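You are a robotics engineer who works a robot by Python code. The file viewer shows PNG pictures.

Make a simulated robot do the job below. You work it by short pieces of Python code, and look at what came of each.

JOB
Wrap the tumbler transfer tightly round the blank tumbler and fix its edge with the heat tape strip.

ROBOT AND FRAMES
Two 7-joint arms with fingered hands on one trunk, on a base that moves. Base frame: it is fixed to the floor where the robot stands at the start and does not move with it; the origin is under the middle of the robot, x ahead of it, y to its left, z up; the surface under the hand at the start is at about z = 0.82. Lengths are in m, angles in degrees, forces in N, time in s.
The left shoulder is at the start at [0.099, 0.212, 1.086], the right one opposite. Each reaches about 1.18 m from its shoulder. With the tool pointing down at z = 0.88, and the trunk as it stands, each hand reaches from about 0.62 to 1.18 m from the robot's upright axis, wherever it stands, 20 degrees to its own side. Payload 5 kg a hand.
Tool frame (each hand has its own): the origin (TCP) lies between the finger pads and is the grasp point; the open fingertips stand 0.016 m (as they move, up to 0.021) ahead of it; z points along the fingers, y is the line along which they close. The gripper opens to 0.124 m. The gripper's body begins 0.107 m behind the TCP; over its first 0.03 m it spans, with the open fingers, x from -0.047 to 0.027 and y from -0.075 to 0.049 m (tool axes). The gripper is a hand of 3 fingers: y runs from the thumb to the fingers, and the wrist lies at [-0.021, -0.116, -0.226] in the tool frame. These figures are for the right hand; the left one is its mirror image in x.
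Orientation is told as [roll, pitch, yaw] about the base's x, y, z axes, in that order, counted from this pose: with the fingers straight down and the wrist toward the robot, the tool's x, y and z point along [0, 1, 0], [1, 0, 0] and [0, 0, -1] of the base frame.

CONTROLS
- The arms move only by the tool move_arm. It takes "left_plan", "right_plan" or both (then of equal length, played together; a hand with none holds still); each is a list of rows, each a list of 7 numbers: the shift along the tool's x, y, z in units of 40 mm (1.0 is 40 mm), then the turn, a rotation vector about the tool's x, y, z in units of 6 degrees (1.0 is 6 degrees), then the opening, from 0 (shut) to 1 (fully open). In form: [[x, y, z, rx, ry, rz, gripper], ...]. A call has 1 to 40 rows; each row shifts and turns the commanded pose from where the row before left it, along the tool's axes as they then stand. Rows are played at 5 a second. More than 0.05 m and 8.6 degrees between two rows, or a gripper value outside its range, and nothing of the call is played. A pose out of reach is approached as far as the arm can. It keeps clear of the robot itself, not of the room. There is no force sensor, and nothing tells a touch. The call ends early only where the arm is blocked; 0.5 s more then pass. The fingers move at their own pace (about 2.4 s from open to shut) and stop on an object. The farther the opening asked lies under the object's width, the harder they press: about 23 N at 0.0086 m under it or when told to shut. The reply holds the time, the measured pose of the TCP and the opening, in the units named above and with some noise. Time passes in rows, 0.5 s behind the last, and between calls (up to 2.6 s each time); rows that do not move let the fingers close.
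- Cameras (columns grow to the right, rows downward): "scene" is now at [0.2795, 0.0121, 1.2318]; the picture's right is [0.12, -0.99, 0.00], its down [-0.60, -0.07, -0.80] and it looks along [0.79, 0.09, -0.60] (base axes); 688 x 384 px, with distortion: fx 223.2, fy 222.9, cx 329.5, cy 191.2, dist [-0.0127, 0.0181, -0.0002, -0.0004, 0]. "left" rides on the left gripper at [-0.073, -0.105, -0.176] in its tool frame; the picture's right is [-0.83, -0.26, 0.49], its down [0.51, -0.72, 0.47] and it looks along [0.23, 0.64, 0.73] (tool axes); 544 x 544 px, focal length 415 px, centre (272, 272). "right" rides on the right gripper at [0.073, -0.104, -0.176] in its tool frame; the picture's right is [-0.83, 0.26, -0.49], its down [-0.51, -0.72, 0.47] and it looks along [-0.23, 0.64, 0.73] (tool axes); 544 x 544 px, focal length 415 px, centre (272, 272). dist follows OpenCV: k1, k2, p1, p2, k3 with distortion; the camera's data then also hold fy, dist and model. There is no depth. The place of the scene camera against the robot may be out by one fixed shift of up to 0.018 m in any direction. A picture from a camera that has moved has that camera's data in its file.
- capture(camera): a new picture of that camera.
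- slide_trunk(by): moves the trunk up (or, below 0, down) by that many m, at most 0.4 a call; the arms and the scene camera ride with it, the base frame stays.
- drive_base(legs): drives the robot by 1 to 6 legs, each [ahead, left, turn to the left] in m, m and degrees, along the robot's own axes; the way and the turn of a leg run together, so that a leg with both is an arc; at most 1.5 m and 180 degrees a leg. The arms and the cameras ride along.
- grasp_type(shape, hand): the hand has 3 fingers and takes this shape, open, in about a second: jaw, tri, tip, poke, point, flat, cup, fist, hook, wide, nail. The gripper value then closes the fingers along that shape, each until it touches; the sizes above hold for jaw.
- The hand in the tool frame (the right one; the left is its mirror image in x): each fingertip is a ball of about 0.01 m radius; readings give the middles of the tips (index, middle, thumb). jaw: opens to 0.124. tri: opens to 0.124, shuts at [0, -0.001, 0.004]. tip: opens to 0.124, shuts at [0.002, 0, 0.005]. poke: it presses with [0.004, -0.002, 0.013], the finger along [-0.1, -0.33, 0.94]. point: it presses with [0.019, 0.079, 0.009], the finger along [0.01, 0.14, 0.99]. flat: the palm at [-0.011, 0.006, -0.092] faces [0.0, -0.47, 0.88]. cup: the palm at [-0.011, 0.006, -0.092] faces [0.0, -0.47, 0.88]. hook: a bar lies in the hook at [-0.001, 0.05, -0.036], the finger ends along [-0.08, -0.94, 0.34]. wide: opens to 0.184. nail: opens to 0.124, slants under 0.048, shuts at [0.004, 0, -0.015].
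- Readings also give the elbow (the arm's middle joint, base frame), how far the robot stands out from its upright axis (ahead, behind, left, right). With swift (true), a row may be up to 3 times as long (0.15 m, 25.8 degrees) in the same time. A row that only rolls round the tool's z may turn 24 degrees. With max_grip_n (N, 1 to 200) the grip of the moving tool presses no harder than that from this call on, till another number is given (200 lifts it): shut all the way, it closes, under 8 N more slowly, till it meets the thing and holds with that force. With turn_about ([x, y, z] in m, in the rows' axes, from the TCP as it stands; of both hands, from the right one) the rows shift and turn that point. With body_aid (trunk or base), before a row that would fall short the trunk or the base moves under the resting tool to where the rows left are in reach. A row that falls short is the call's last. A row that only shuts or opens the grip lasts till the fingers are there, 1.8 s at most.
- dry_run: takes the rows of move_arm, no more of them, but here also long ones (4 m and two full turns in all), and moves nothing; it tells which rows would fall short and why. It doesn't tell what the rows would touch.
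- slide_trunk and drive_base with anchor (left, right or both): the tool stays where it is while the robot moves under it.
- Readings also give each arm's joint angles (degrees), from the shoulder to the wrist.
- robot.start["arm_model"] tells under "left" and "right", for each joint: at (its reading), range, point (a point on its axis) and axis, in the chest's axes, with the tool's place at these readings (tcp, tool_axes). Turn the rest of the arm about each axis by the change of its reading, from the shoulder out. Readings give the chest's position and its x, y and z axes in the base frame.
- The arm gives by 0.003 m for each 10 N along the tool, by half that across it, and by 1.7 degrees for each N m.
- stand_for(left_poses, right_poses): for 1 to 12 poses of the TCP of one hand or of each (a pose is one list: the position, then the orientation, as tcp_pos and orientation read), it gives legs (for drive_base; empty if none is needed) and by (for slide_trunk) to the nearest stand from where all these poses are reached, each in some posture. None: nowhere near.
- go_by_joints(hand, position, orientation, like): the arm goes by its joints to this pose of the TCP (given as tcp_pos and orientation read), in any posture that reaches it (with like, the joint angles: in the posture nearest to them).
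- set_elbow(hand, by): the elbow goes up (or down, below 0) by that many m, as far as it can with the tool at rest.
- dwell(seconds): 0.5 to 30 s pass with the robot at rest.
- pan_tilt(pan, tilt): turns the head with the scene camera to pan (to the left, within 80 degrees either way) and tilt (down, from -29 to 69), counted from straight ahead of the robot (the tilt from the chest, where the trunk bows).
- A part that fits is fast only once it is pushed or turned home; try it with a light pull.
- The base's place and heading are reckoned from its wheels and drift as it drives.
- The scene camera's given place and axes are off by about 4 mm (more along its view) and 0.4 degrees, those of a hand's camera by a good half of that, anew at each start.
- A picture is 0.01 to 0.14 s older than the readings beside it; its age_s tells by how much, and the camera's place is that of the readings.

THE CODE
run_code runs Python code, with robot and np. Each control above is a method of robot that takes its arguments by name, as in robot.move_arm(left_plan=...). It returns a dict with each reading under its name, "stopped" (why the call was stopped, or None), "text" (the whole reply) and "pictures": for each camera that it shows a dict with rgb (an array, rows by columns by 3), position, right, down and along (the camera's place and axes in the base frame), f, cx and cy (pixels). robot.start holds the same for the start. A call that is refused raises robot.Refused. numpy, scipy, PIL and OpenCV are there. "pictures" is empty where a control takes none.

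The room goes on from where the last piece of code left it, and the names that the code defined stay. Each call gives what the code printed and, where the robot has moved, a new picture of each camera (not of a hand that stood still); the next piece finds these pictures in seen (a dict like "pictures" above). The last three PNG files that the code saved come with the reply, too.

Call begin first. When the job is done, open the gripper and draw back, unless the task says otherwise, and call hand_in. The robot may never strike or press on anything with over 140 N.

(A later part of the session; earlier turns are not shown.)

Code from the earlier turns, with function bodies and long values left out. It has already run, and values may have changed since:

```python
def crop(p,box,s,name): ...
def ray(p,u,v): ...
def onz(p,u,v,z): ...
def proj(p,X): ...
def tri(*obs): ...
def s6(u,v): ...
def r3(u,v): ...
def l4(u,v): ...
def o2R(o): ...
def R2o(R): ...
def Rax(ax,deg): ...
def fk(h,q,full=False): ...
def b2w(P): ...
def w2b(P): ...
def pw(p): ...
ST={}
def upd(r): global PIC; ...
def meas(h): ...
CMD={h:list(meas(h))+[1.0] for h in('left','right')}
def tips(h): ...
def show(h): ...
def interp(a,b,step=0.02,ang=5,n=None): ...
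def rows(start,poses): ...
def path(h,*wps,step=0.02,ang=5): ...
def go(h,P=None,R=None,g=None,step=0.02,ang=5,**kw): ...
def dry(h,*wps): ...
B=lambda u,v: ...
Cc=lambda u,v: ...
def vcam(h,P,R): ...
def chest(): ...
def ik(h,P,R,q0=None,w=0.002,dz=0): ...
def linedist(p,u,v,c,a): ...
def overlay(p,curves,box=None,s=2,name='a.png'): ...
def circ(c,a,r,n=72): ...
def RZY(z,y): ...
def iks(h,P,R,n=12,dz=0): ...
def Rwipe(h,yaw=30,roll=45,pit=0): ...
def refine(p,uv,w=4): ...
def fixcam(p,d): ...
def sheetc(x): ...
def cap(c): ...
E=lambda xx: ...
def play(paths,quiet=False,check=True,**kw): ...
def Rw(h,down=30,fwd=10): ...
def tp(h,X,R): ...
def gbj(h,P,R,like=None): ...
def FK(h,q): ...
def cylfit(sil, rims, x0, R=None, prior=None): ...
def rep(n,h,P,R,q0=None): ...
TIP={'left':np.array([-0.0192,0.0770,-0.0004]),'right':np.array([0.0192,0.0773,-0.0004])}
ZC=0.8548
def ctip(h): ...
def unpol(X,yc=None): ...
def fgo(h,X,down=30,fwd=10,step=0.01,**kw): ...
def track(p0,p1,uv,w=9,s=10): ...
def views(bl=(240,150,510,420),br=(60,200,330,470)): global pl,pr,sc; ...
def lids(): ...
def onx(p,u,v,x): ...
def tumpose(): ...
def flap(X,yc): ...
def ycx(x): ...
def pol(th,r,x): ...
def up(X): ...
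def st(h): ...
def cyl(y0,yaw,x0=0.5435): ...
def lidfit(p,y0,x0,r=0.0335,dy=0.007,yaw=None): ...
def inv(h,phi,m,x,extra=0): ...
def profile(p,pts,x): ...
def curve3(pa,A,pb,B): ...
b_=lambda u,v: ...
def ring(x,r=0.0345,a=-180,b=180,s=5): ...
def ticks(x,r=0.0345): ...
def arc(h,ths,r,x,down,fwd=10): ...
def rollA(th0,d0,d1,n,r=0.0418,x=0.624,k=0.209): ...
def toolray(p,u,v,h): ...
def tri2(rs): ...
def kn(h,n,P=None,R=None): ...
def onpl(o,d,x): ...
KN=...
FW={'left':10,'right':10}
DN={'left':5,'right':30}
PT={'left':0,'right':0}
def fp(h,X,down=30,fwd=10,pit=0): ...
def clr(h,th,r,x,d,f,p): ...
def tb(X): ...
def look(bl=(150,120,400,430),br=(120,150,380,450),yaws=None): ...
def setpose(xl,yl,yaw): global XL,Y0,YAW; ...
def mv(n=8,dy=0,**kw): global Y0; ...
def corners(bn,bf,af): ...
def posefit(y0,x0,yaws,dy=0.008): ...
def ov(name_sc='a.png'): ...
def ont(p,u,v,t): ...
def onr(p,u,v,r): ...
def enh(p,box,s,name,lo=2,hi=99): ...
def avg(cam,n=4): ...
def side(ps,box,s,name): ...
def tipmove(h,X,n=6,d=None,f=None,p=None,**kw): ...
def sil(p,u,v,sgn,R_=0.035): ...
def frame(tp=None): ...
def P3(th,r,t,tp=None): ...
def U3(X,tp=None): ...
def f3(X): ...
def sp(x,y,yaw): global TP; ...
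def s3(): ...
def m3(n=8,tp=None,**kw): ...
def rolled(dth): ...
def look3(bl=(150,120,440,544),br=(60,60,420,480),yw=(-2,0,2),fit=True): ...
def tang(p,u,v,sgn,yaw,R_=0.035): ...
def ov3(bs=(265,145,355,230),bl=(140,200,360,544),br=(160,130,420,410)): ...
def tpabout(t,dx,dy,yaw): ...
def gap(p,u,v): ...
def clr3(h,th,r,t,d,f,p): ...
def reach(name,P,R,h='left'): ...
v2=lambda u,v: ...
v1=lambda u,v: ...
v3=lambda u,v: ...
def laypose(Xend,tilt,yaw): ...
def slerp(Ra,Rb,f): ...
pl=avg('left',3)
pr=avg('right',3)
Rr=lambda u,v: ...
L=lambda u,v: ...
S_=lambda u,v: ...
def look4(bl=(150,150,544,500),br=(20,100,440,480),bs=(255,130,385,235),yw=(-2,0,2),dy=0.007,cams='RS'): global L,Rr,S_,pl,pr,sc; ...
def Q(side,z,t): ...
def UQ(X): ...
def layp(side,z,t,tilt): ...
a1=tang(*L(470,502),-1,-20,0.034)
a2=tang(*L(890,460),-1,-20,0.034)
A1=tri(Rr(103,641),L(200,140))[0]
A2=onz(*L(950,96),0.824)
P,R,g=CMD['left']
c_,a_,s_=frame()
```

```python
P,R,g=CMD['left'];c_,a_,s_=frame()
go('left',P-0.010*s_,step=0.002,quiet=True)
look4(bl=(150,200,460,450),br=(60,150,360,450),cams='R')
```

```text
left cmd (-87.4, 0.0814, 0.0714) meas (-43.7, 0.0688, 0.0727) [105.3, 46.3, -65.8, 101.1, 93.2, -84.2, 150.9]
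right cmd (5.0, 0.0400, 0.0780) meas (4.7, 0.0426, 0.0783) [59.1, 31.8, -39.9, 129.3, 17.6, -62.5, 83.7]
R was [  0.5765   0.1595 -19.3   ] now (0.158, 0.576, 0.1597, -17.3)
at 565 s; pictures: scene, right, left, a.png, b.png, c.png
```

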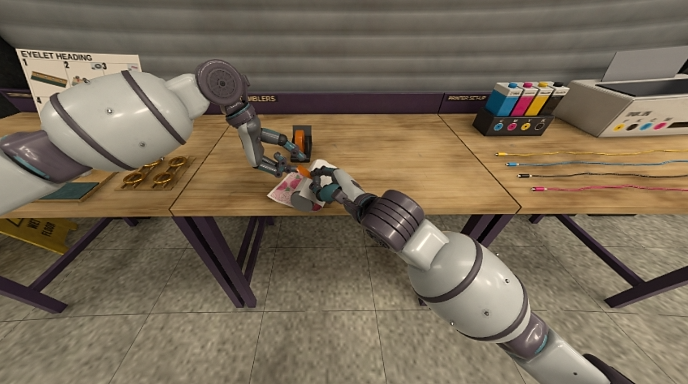

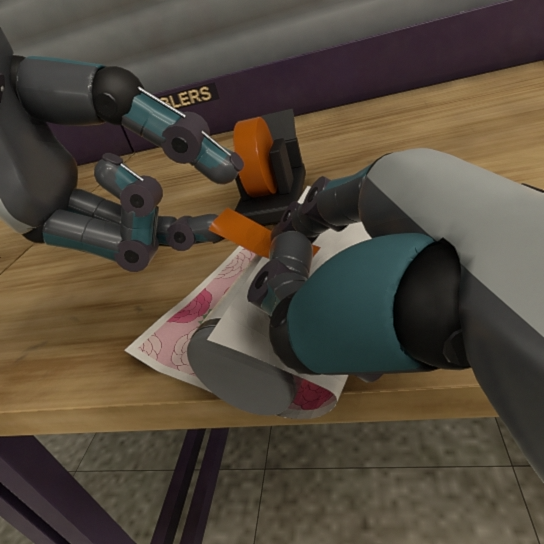

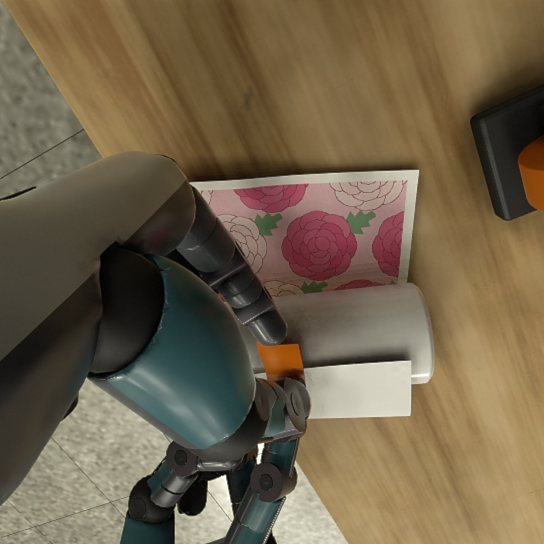

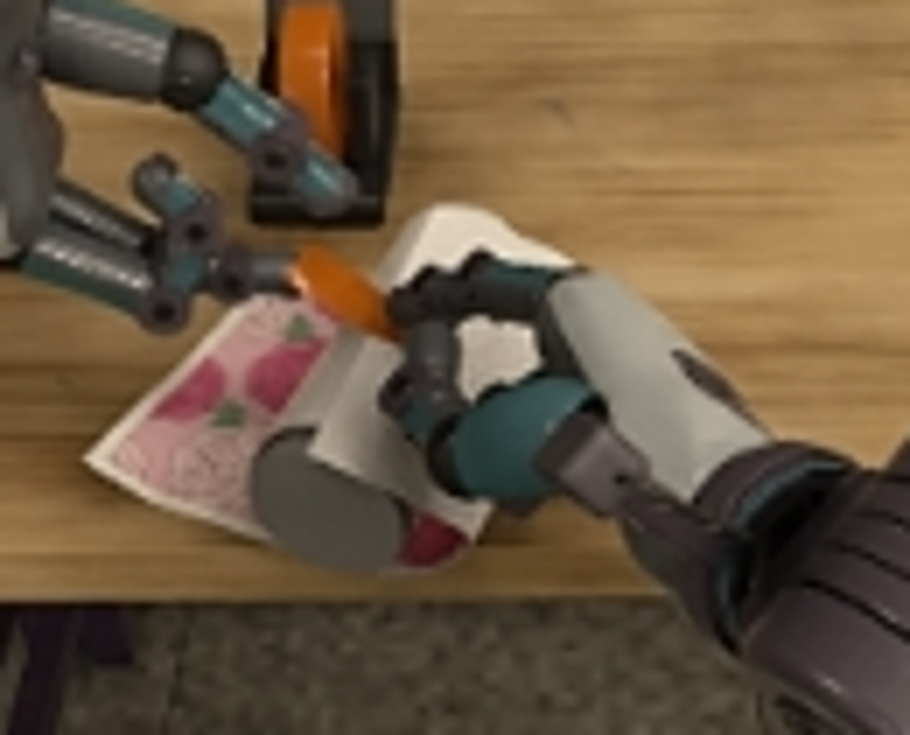

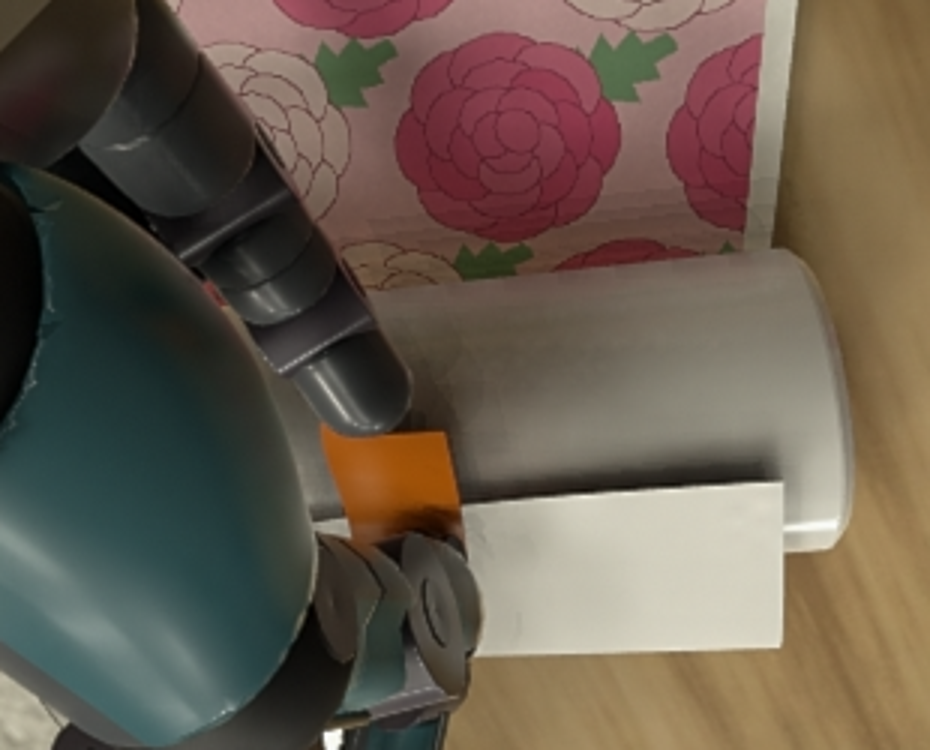

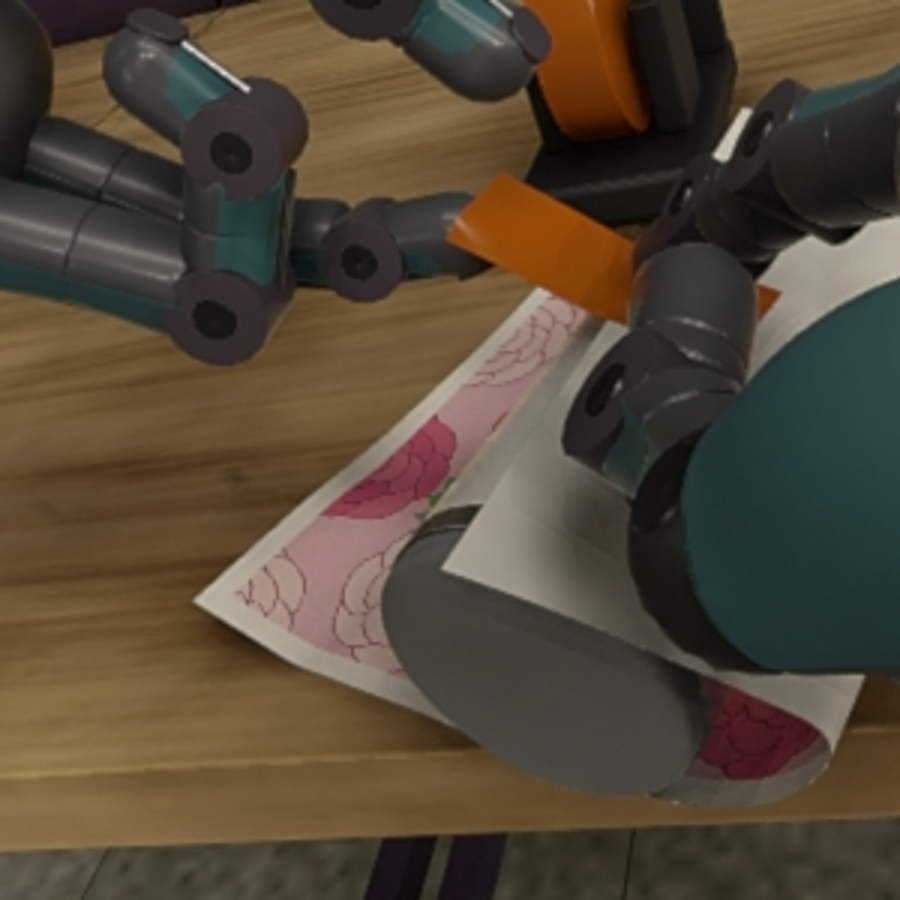

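```python
P,R,g=CMD['left'];c_,a_,s_=frame()
go('left',P-0.015*s_,step=0.003,quiet=True)
look4(bl=(150,200,460,450),br=(60,150,360,450),cams='R')
```

```text
left cmd (-87.8, 0.0964, 0.0714) meas (-51.8, 0.0799, 0.0736) [105.1, 47.0, -65.4, 100.0, 93.6, -84.6, 149.1]
right cmd (5.0, 0.0400, 0.0780) meas (5.0, 0.0428, 0.0777) [59.1, 31.7, -39.9, 129.3, 17.5, -62.5, 83.8]
R was [  0.5765   0.1595 -19.3   ] now (0.162, 0.576, 0.1605, -19.3)
at 566 s; pictures: scene, right, left, a.png, b.png, c.png
```

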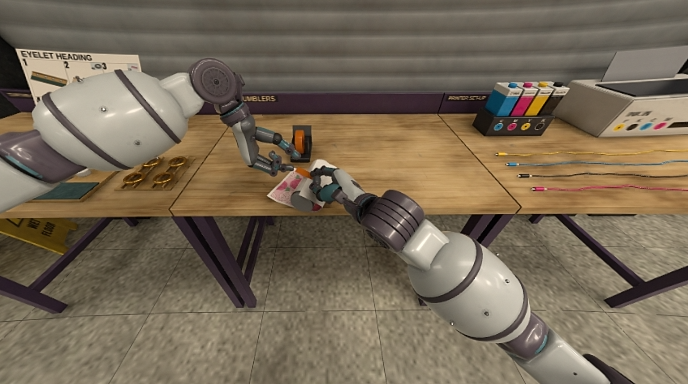

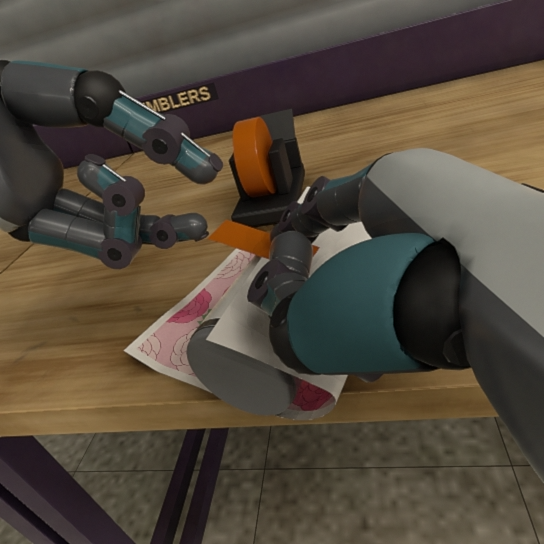

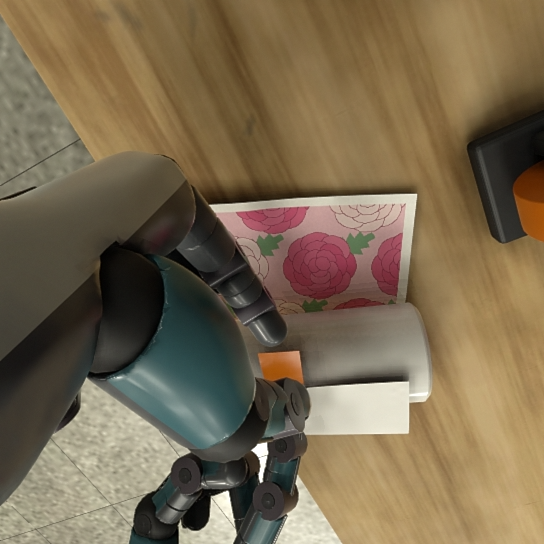

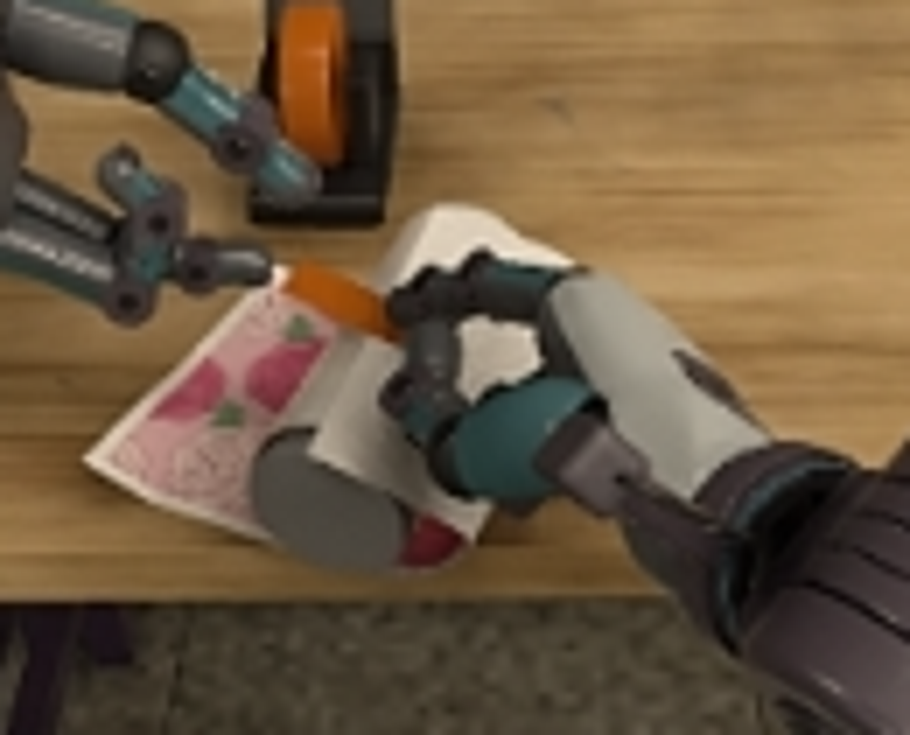

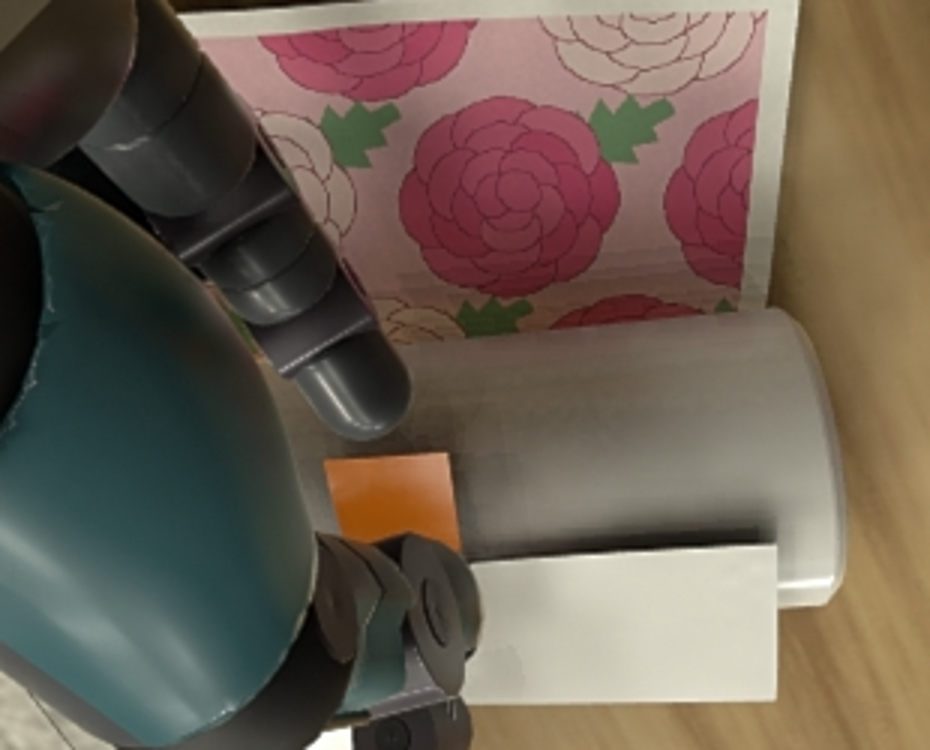

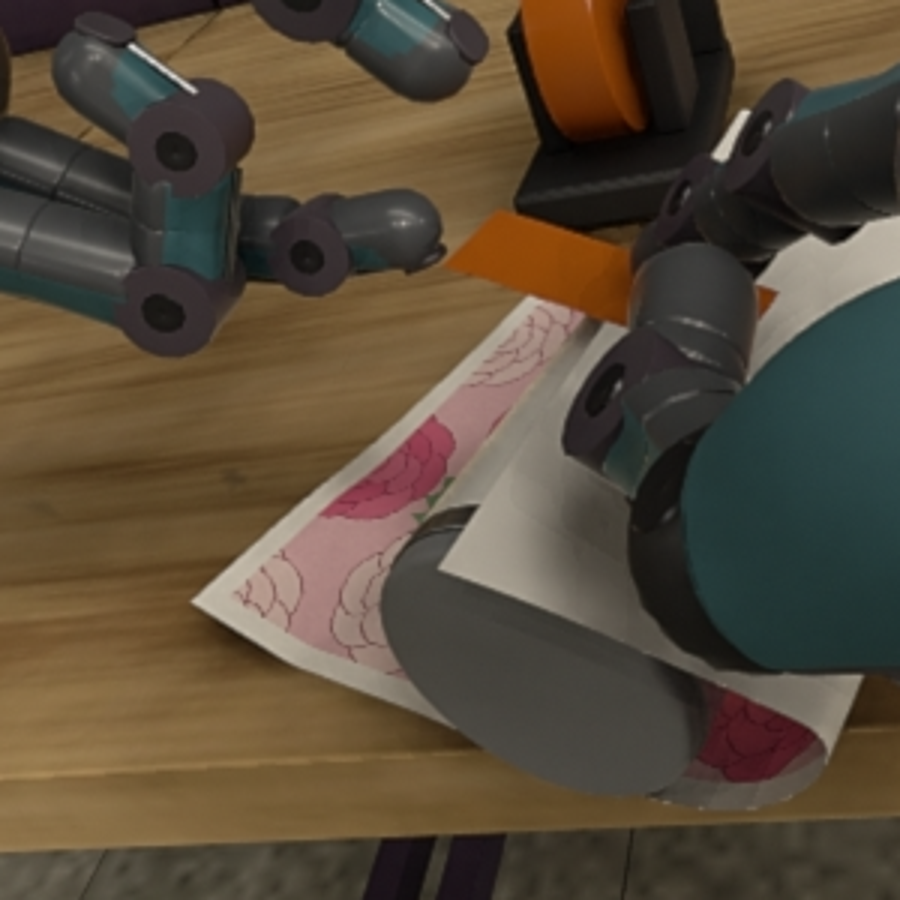

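```python
P,R,g=CMD['left'];c_,a_,s_=frame()
pts=[Q(0.004,0.903,0.078),Q(0.010,0.911,0.078),Q(0.020,0.919,0.078),Q(0.034,0.923,0.078),Q(0.050,0.921,0.078),Q(0.064,0.914,0.078),Q(0.076,0.903,0.078),Q(0.086,0.890,0.078),Q(0.092,0.878,0.078)]
ps=[fp('right',X,42,14,0) for X in pts]
pl_=path('left',(P-0.03*s_+np.array([0,0,0.01]),None,None),step=0.006)
play({'right':ps,'left':pl_},quiet=True)
look4(bl=(100,100,544,544),br=(0,60,400,480),cams='RS',dy=0.015)
```

```text
left cmd (-83.8, 0.1270, 0.0714) meas (-56.3, 0.1093, 0.0743) [105.5, 48.5, -64.3, 98.2, 94.9, -86.1, 146.2]
right cmd (75.8, 0.0949, 0.0780) meas (75.6, 0.0951, 0.0792) [51.5, 43.5, -33.8, 133.4, 23.2, -54.6, 83.7]
R was [  0.5765   0.1595 -19.3   ] now (0.147, 0.575, 0.1573, -17.3)
S was [  0.5765   0.1595 -19.3   ] now (0.073, 0.5755, 0.1585, -21.3)
at 568 s; pictures: scene, right, left, a.png, b.png, c.png
```

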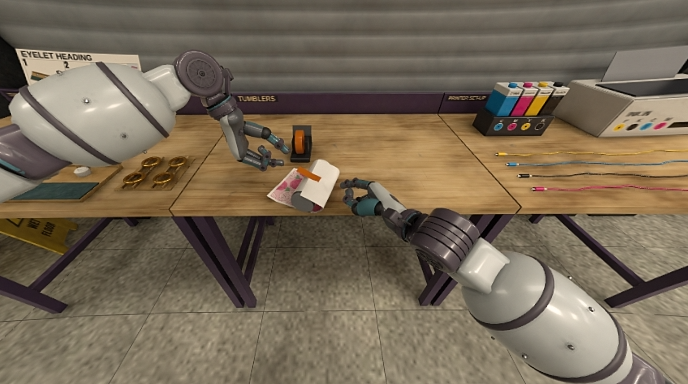

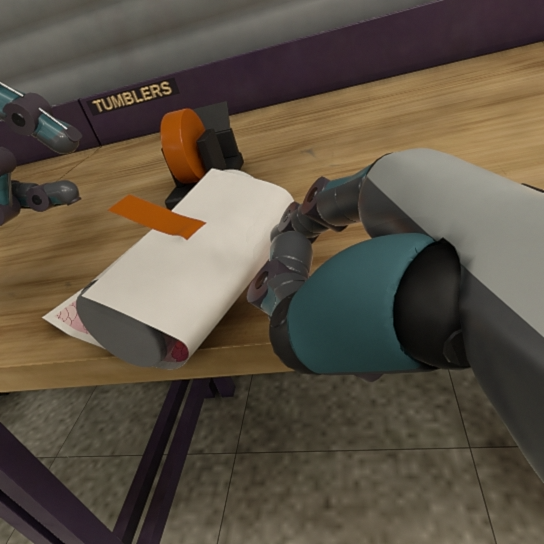

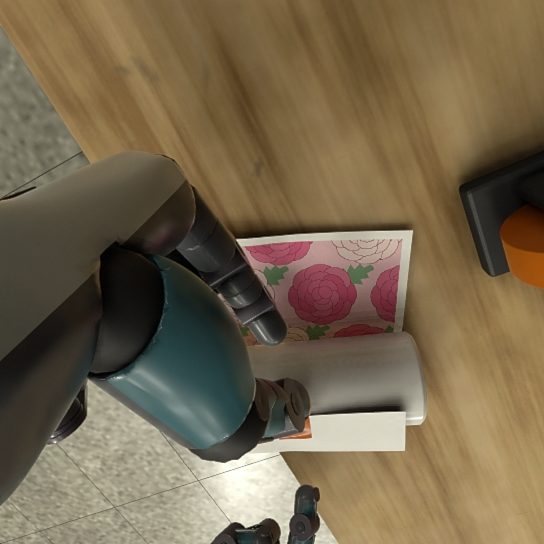

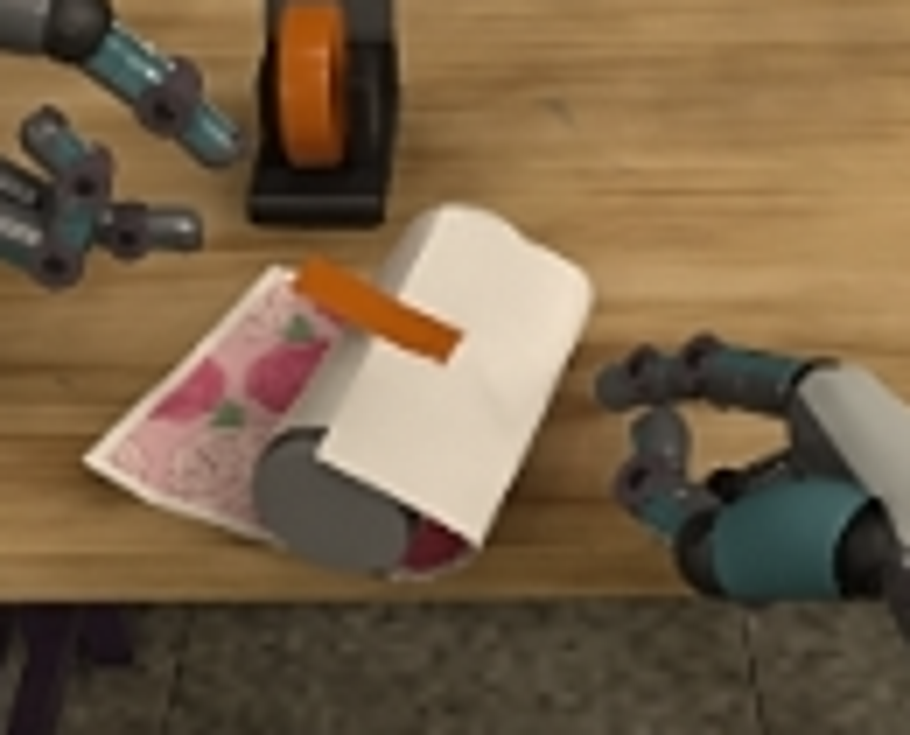

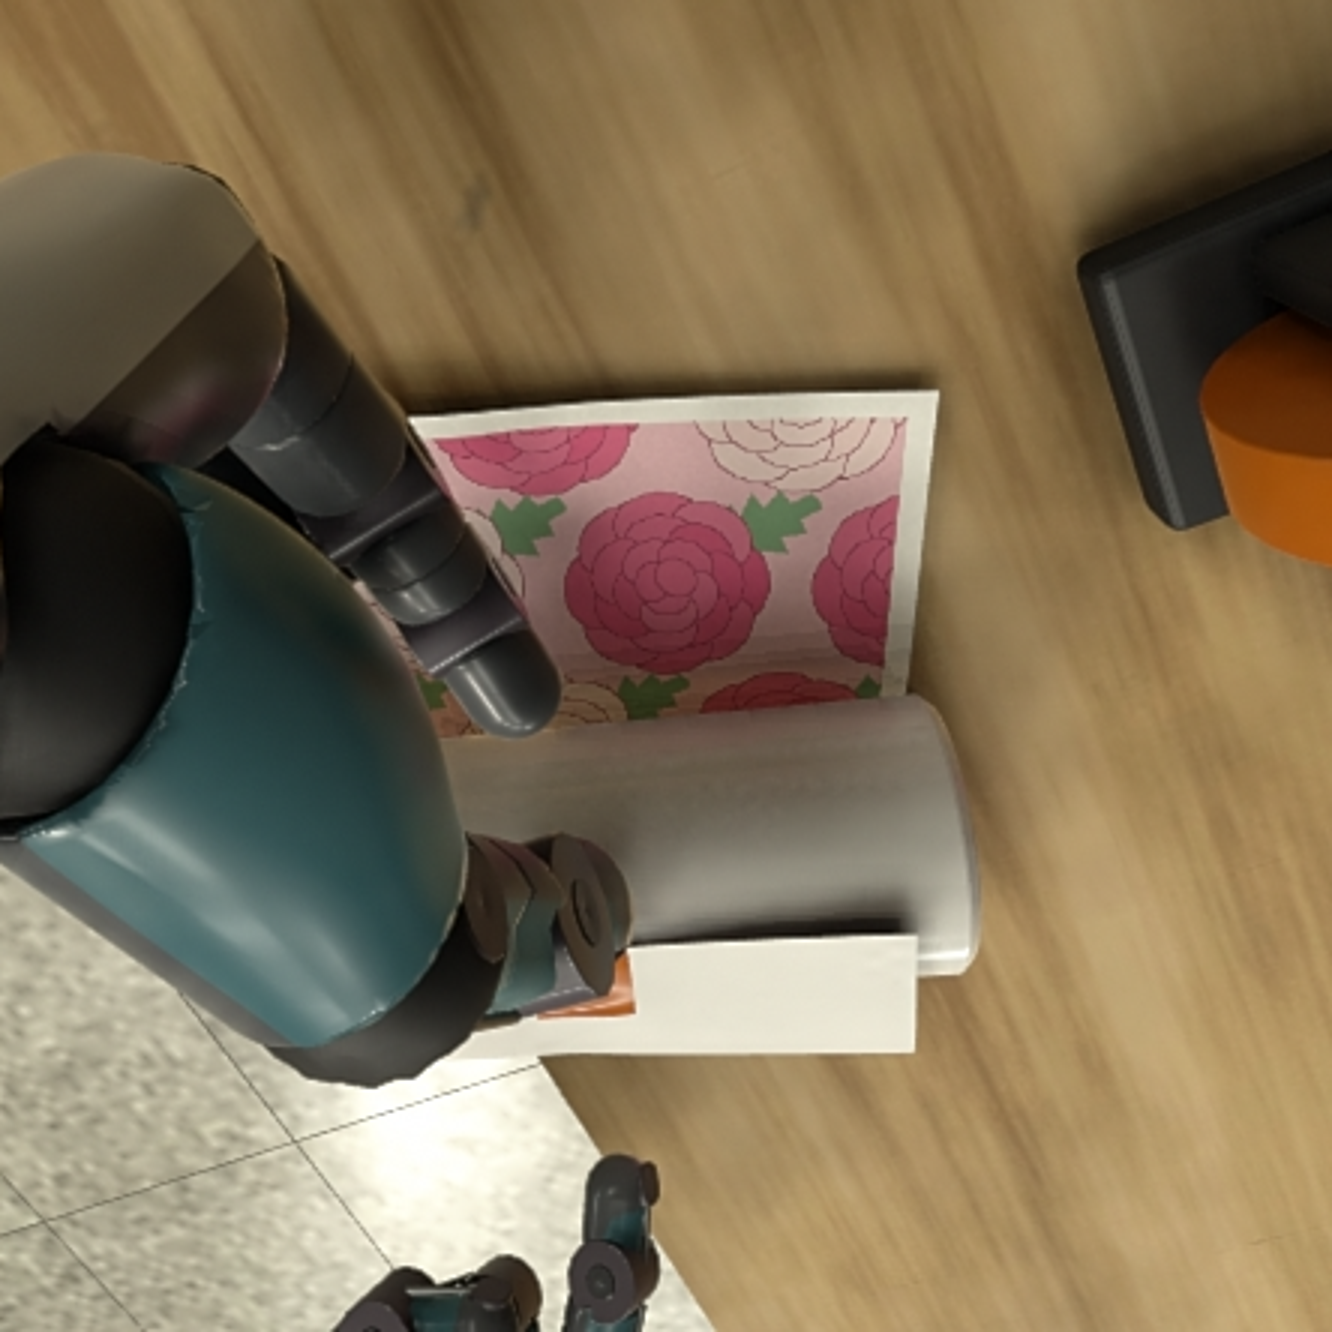

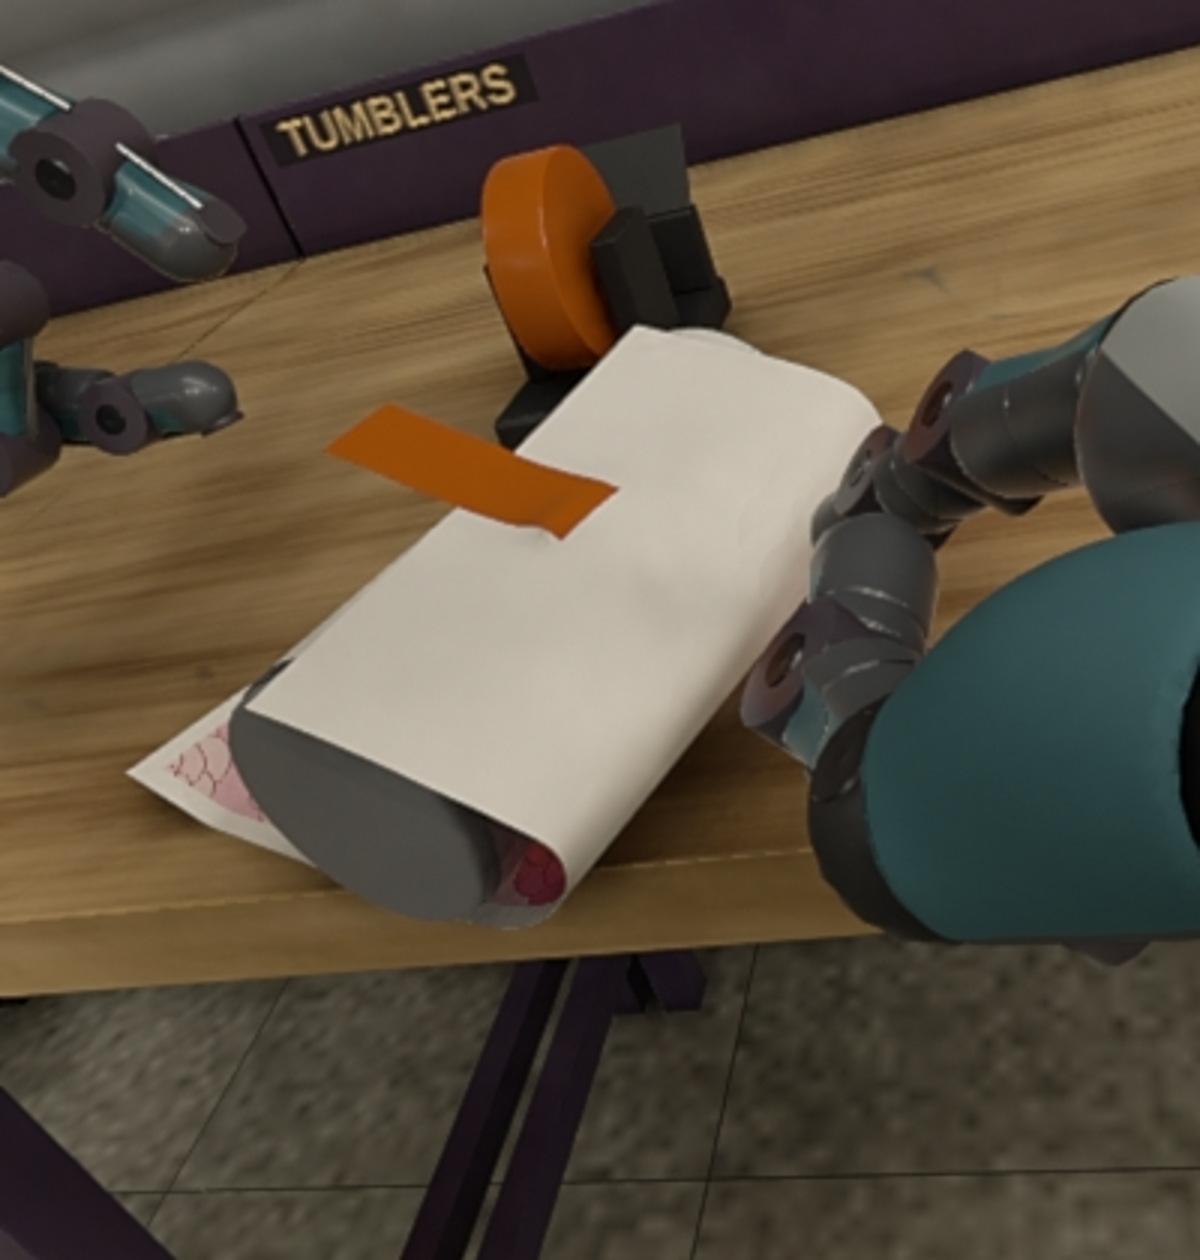

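```python
sp(0.5755,0.158,-19.3)
for nm,obs in [('edge@tape near',[Rr(455,508),S_(372,335)]),('edge@tape far',[Rr(516,452),L(632,947)]),('tape end far',[Rr(620,489),L(635,1013)]),('tape end near',[Rr(562,541),L(538,1018)]),('B near',[Rr(245,707),S_(316,458)]),('B far',[Rr(638,324),L(917,935)]),('tab near',[Rr(325,451),S_(293,290)]),('tab far',[Rr(386,404),S_(312,256)])]:
    X,e=tri(*obs);print(nm,UQ(X),f3(X),e,X.round(3))
a1=tang(*L(460,738),-1,-20,0.034);a2=tang(*L(880,699),-1,-20,0.034);print(a1,a2,np.degrees(np.arctan2(*(a2-a1)[::-1])),UQ(np.r_[a1,ZC]),UQ(np.r_[a2,ZC]))
crop(pr,(100,180,220,260),9,'a.png');crop(pl,(270,380,440,470),7,'b.png')
```

```text
edge@tape near (side -0.0089 z 0.8881 t 0.0683) (-14.9, 0.0345, 0.0683) [0.0003, 0.0003] [0.643 0.144 0.888]
edge@tape far (side -0.0063 z 0.8903 t 0.0915) (-10.0, 0.0360, 0.0915) [0.0007, 0.0007] [0.664 0.134 0.89 ]
tape end far (side 0.0238 z 0.8810 t 0.0900) (42.3, 0.0354, 0.0900) [0.0007, 0.0007] [0.653 0.106 0.881]
tape end near (side 0.0236 z 0.8816 t 0.0659) (41.4, 0.0357, 0.0659) [0.0003, 0.0003] [0.63  0.114 0.882]
B near (side 0.0004 z 0.8897 t -0.0064) (0.7, 0.0349, -0.0064) [0.0002, 0.0002] [0.569 0.16  0.89 ]
B far (side -0.0093 z 0.8946 t 0.1556) (-13.2, 0.0408, 0.1556) [0.0006, 0.0006] [0.725 0.115 0.895]
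tab near (side -0.0406 z 0.9052 t 0.0654) (-38.8, 0.0647, 0.0654) [0.0002, 0.0002] [0.651 0.175 0.905]
tab far (side -0.0434 z 0.9046 t 0.0901) (-41.1, 0.0661, 0.0901) [0.0, 0.0] [0.675 0.169 0.905]
[0.6226 0.1439] [0.7279 0.1098] -17.943854167953575 (side -0.0023 z 0.8548 t 0.0491) (side -0.0049 z 0.8548 t 0.1598)
at 568 s; pictures: a.png, b.png
```

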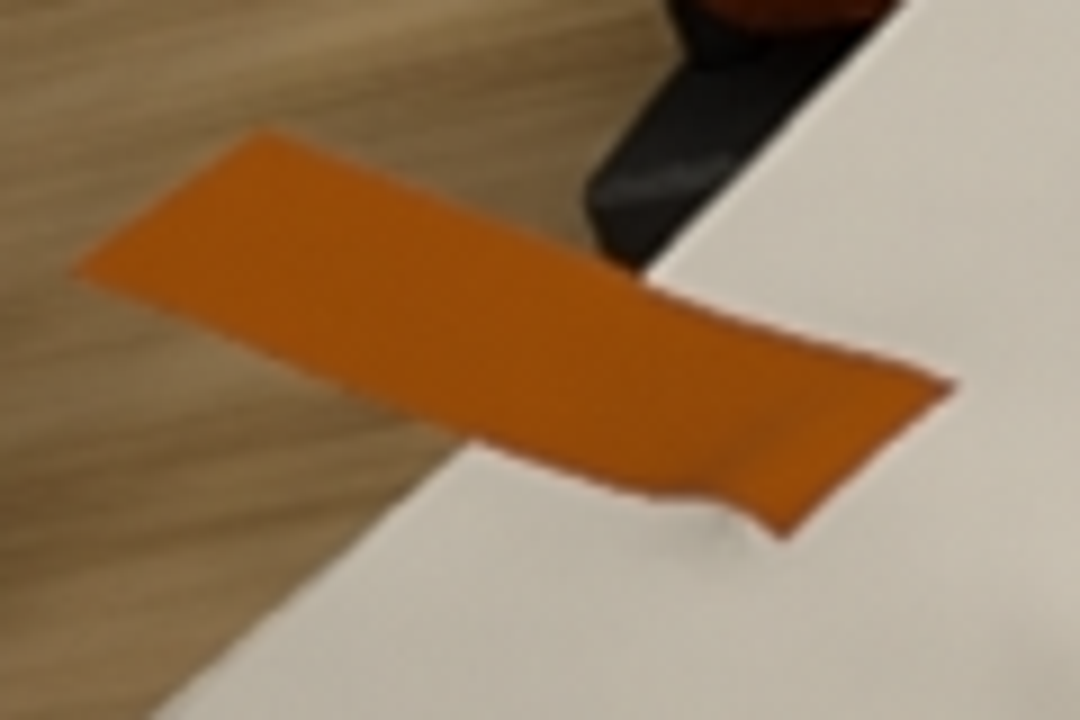

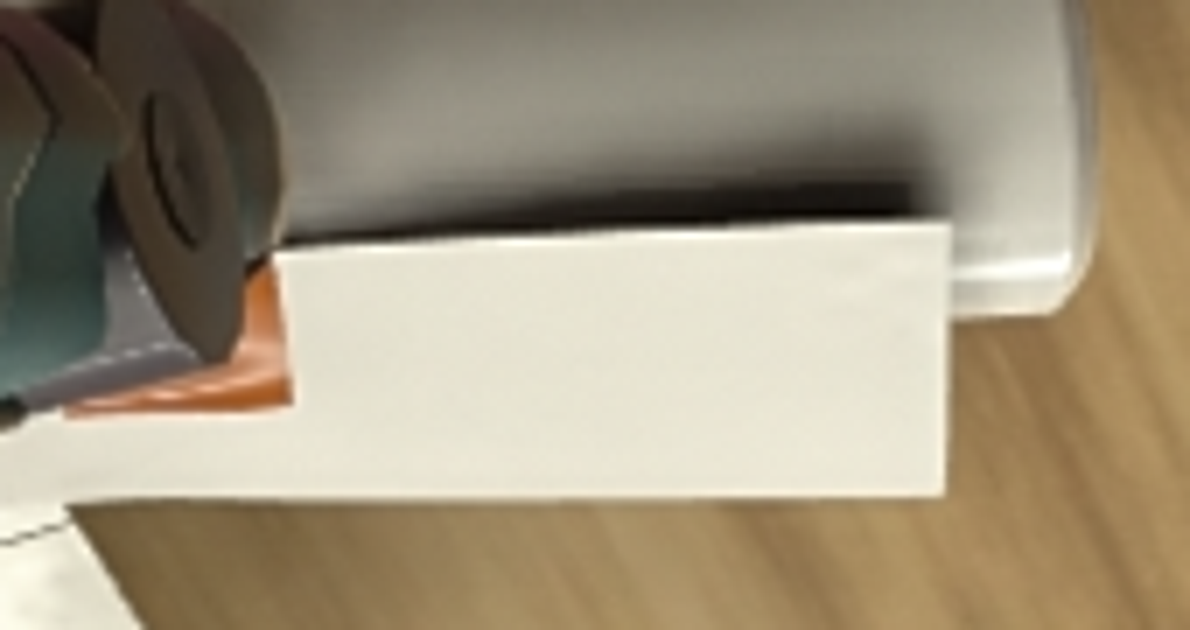

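```python
P,R,g=CMD['left'];c_,a_,s_=frame()
go('left',P-0.05*s_+np.array([0,0,0.035]),step=0.015,quiet=True)
r=upd(robot.grasp_type(shape='point',hand='left'));print(r['stopped'],r['left_opening'] if 'left_opening' in r else [k for k in r])
CMD['left'][2]=1.0
print(ST['left_fingertips'],UQ(ctip('left')))
w=fp('left',Q(-0.12,0.93,0.10),34,0,0);print(R2o(w[1]).round(1),ik('left',w[0],w[1])[:3],ik('left',w[0],w[1],[58,56,-37,131,51,-41,80])[:3])
dry('left',w)
```

```text
None ['stopped', 'text', 'clock', 'left_tcp_pos', 'left_orientation', 'left_finger_gap', 'left_shape', 'left_fingertips', 'left_joint angles', 'left_elbow', 'right_tcp_pos', 'right_orientation', 'right_finger_gap', 'right_shape', 'right_fingertips', 'right_joint angles', 'right_elbow', 'trunk travel left (down, up)', 'robot x, y, heading', 'stands out', 'chest position', 'chest axes', 'head pan, tilt', 'pictures']
[[-0.0185, 0.0809, -0.0021], [0.0144, -0.0098, -0.0628], [-0.0243, 0.0398, -0.033]] (side -0.1780 z 0.9034 t 0.0719)
[-56.   0.   0.] (array([ 89.,  68., -64., 114.,  82., -26.,  61.]), np.float64(0.0), np.float64(0.0)) (array([ 65.,  57., -32., 114.,  77., -42.,  56.]), np.float64(0.0), np.float64(0.0))
every row is in reach
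left fingertips at the last pose, as now bent (base frame): [[0.777, 0.326, 0.932], [0.712, 0.42, 0.939], [0.745, 0.36, 0.953]]
at 571 s; pictures: scene, left
```

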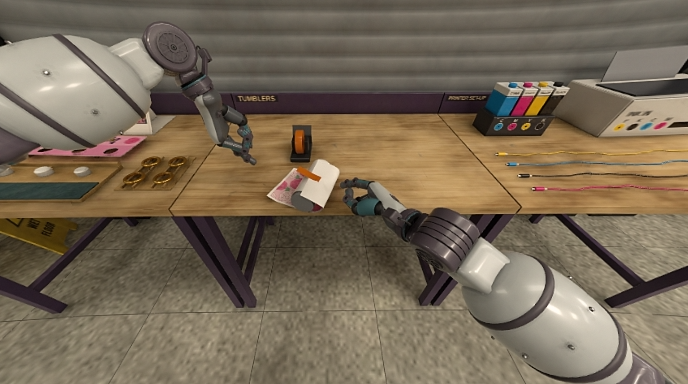

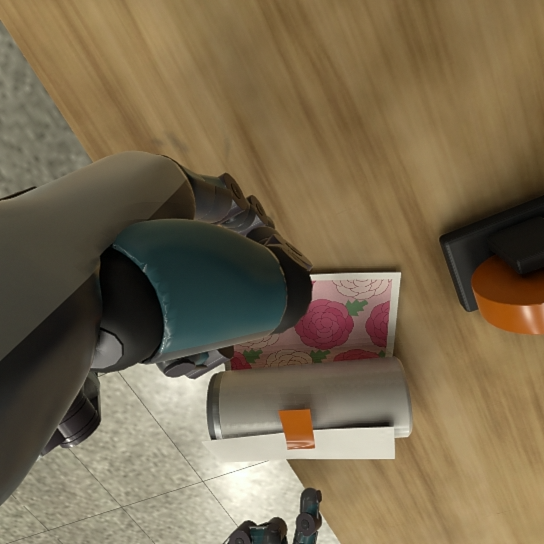

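```python
pl=avg('left',3);bl=(190,255,430,475);crop(pl,bl,5,'a.png')
w=fp('left',Q(-0.15,0.93,0.09),34,0,0)
ps=path('left',w,step=0.02,ang=6)
for p in ps[::3]+[ps[-1]]: print(UQ(p[0]+p[1]@TIP['left']),(p[0]+p[1]@TIP['left']).round(3),(p[0]+p[1]@np.array([-0.073,-0.105,-0.176])).round(3))
pl0=pl
```

```text
(side -0.1802 z 0.9016 t 0.0756) [0.706 0.303 0.902] [0.748 0.369 1.148]
(side -0.1838 z 0.8995 t 0.0865) [0.718 0.303 0.9  ] [0.708 0.36  1.151]
(side -0.1828 z 0.9024 t 0.0953) [0.726 0.299 0.902] [0.664 0.357 1.147]
(side -0.1773 z 0.9089 t 0.1003) [0.729 0.292 0.909] [0.619 0.359 1.134]
(side -0.1677 z 0.9177 t 0.1000) [0.725 0.283 0.918] [0.577 0.367 1.112]
(side -0.1548 z 0.9271 t 0.0936) [0.715 0.273 0.927] [0.539 0.38  1.084]
(side -0.1500 z 0.9300 t 0.0900) [0.71 0.27 0.93] [0.528 0.385 1.073]
at 571 s; pictures: a.png
```

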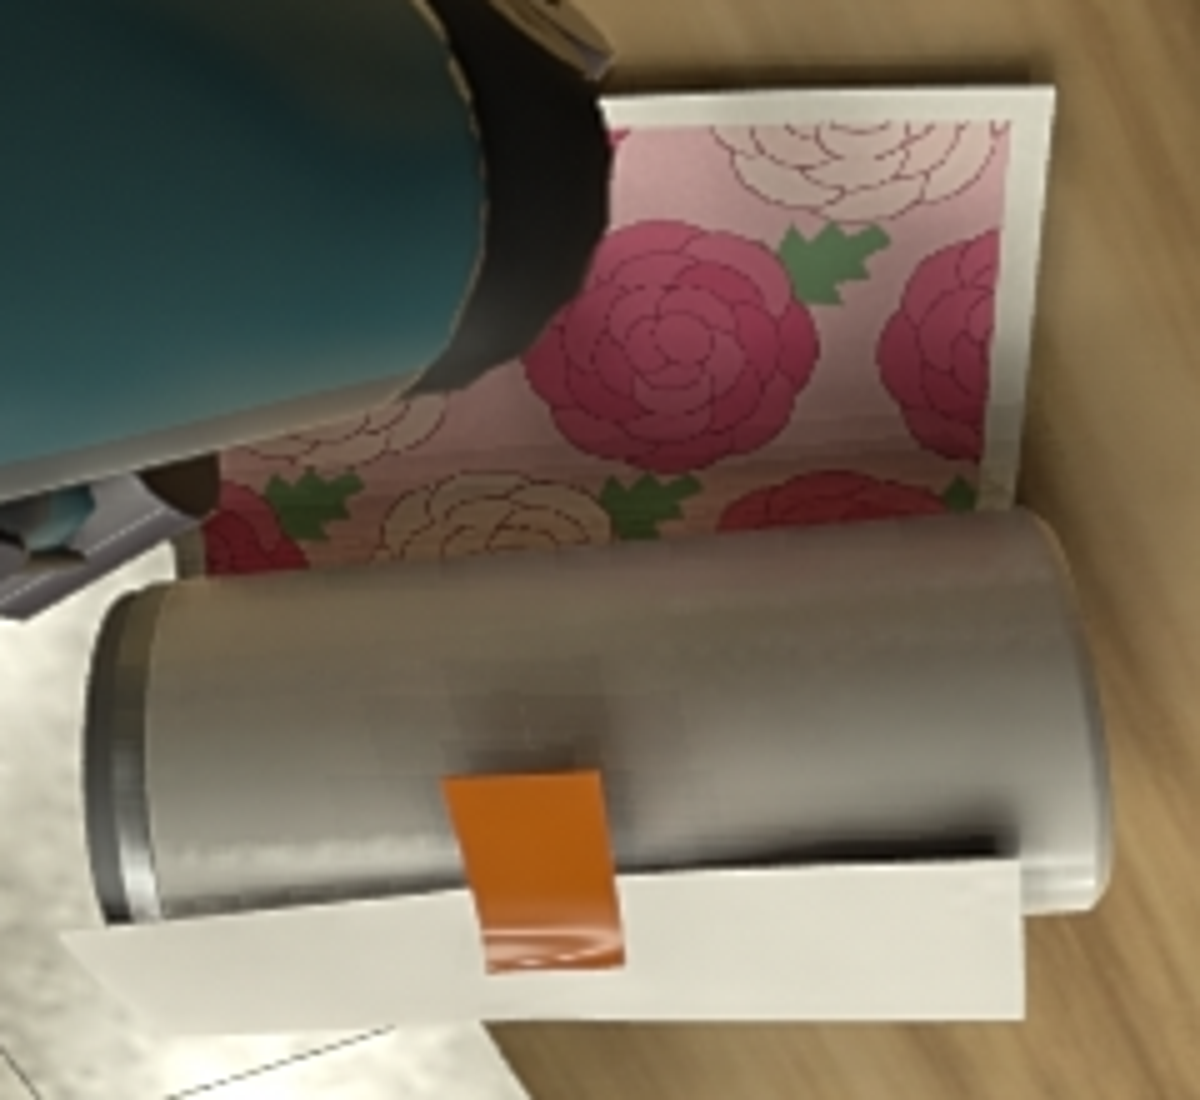

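```python
L0=lambda u,v:(pl0,190+u/5,255+v/5)
a1=tang(*L0(200,578),-1,-20,0.034);a2=tang(*L0(1000,512),-1,-20,0.034);print(a1,a2,np.degrees(np.arctan2(*(a2-a1)[::-1])),UQ(np.r_[a1,ZC]),UQ(np.r_[a2,ZC]))
for u,v in [(1055,86),(1015,505),(172,545),(178,575)]: print(UQ(onz(*L0(u,v),0.822)),onz(*L0(u,v),0.822).round(4))
for u,v in [(85,750),(146,750),(1108,800)]: print(f3(onr(*L0(u,v),0.034)))
play({'left':ps},quiet=True);DN['left'],FW['left'],PT['left']=34.,0.,0.
print(ST['left_joint angles'],ST['left_elbow'])
```

```text
[0.5887 0.1527] [0.7308 0.1057] -18.301787521446983 (side 0.0006 z 0.8548 t 0.0142) (side -0.0020 z 0.8548 t 0.1639)
(side -0.1083 z 0.8220 t 0.1768) [0.7781 0.2017 0.822 ]
(side -0.0214 z 0.8220 t 0.1694) [0.7425 0.1222 0.822 ]
(side -0.0256 z 0.8220 t 0.0069) [0.5905 0.1799 0.822 ]
(side -0.0184 z 0.8220 t 0.0069) [0.5881 0.1731 0.822 ]
(-46.9, 0.0340, 0.0006)
(-45.9, 0.0340, 0.0113)
(-17.2, 0.0340, 0.1708)
[84.7, 69.5, -59.3, 113.1, 88.6, -26.8, 53.0] [0.4076, 0.9729, 1.0361]
at 575 s; pictures: scene, left
```

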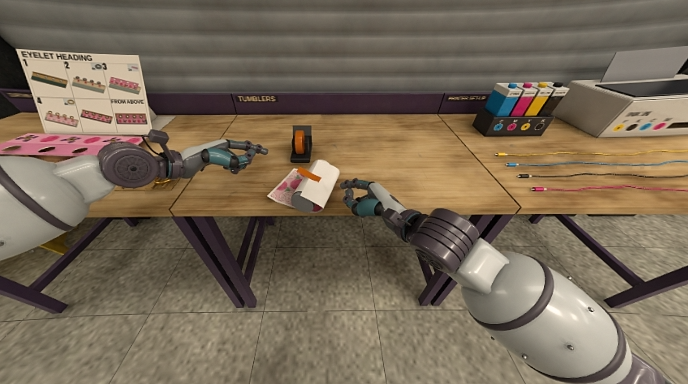

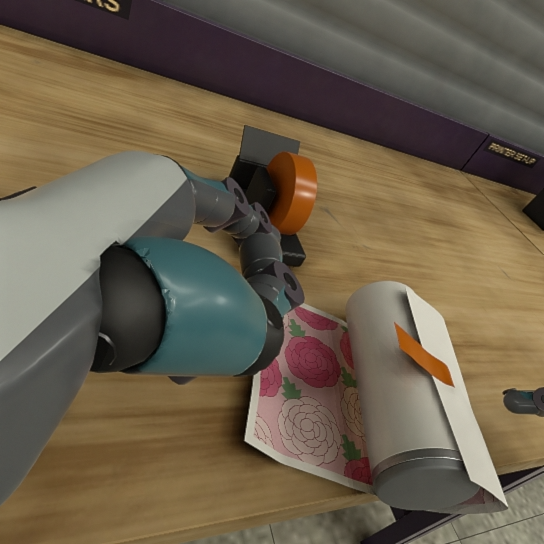

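```python
sp(0.5750,0.1570,-18.5)
c_,a_,s_=frame();B_=np.stack([s_,[0,0,1],a_])
for d,f,p in [(34,0,0),(30,-6,-4),(45,0,0),(45,10,0),(55,10,0),(34,20,0),(34,0,15),(34,0,-15),(25,10,0)]:
    w=fp('left',Q(-0.12,0.83,0.02),d,f,p);T=w[0]+w[1]@TIP['left']
    print((d,f,p),'dir',(B_@w[1]@[0,0.14,0.99]).round(2),[(n,(B_@(kn('left',n,w[0],w[1])-T)).round(3).tolist()) for n in KN],'cam',(B_@(w[0]+w[1]@[-0.073,-0.105,-0.176]-T)).round(3),'wr',(B_@(w[0]+w[1]@[0.021,-0.116,-0.226]-T)).round(3),ik('left',w[0],w[1],[58,56,-37,131,51,-41,80])[:3])
```

```text
(34, 0, 0) dir [ 0.73 -0.55  0.39] [('PIP', [-0.036, -0.008, -0.058]), ('DIP', [-0.03, -0.0, -0.1]), ('thumb', [-0.011, 0.021, -0.046])] cam [-0.052  0.143 -0.209] wr [-0.137  0.093 -0.25 ] (array([ 51.,  67., -36., 119.,  78., -25.,  52.]), np.float64(0.0), np.float64(0.0))
(30, -6, -4) dir [ 0.8  -0.5   0.34] [('PIP', [-0.041, -0.012, -0.054]), ('DIP', [-0.039, -0.006, -0.097]), ('thumb', [-0.016, 0.019, -0.045])] cam [-0.079  0.132 -0.208] wr [-0.165  0.075 -0.239] (array([ 40.,  55., -17., 114.,  92., -38.,  30.]), np.float64(0.0), np.float64(0.0))
(45, 0, 0) dir [ 0.62 -0.7   0.35] [('PIP', [-0.037, 0.002, -0.058]), ('DIP', [-0.029, 0.011, -0.1]), ('thumb', [-0.007, 0.025, -0.044])] cam [-0.024  0.162 -0.2  ] wr [-0.117  0.131 -0.243] (array([ 57.,  68., -39., 122.,  64., -35.,  62.]), np.float64(0.0), np.float64(0.0))
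(45, 10, 0) dir [ 0.54 -0.67  0.51] [('PIP', [-0.029, -0.004, -0.062]), ('DIP', [-0.017, 0.0, -0.103]), ('thumb', [-0.0, 0.02, -0.047])] cam [ 0.008  0.138 -0.219] wr [-0.081  0.105 -0.269] (array([ 47.,  64., -33., 126.,  38., -34.,  79.]), np.float64(0.0), np.float64(0.0))
(55, 10, 0) dir [ 0.42 -0.78  0.47] [('PIP', [-0.029, 0.005, -0.062]), ('DIP', [-0.016, 0.008, -0.103]), ('thumb', [0.003, 0.023, -0.046])] cam [ 0.031  0.147 -0.211] wr [-0.061  0.131 -0.262] (array([ 53.,  64., -36., 129.,  35., -44.,  77.]), np.float64(0.0), np.float64(0.0))
(34, 20, 0) dir [ 0.54 -0.49  0.68] [('PIP', [-0.019, -0.018, -0.063]), ('DIP', [-0.001, -0.018, -0.103]), ('thumb', [0.004, 0.012, -0.05])] cam [ 0.021  0.102 -0.237] wr [-0.054  0.048 -0.291] (array([ 31.,  49., -17., 127.,  26., -30.,  81.]), np.float64(0.0), np.float64(0.0))
(34, 0, 15) dir [ 0.78 -0.57  0.25] [('PIP', [-0.036, 0.003, -0.058]), ('DIP', [-0.031, 0.022, -0.097]), ('thumb', [-0.013, 0.031, -0.039])] cam [-0.065  0.185 -0.168] wr [-0.147  0.14  -0.22 ] (array([ 55.,  64., -31., 118.,  84., -44.,  58.]), np.float64(0.0), np.float64(0.0))
(34, 0, -15) dir [ 0.69 -0.5   0.52] [('PIP', [-0.037, -0.019, -0.054]), ('DIP', [-0.031, -0.023, -0.097]), ('thumb', [-0.01, 0.01, -0.05])] cam [-0.042  0.091 -0.238] wr [-0.132  0.04  -0.266] (array([ 59.,  71., -53., 117.,  48.,  -3.,  71.]), np.float64(0.0), np.float64(0.0))
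(25, 10, 0) dir [ 0.72 -0.4   0.57] [('PIP', [-0.025, -0.02, -0.061]), ('DIP', [-0.014, -0.017, -0.102]), ('thumb', [-0.006, 0.014, -0.049])] cam [-0.033  0.108 -0.232] wr [-0.106  0.043 -0.277] (array([ 41.,  63., -31., 121.,  49., -13.,  79.]), np.float64(0.0), np.float64(0.0))
at 575 s; pictures: none, as the robot has not moved
```

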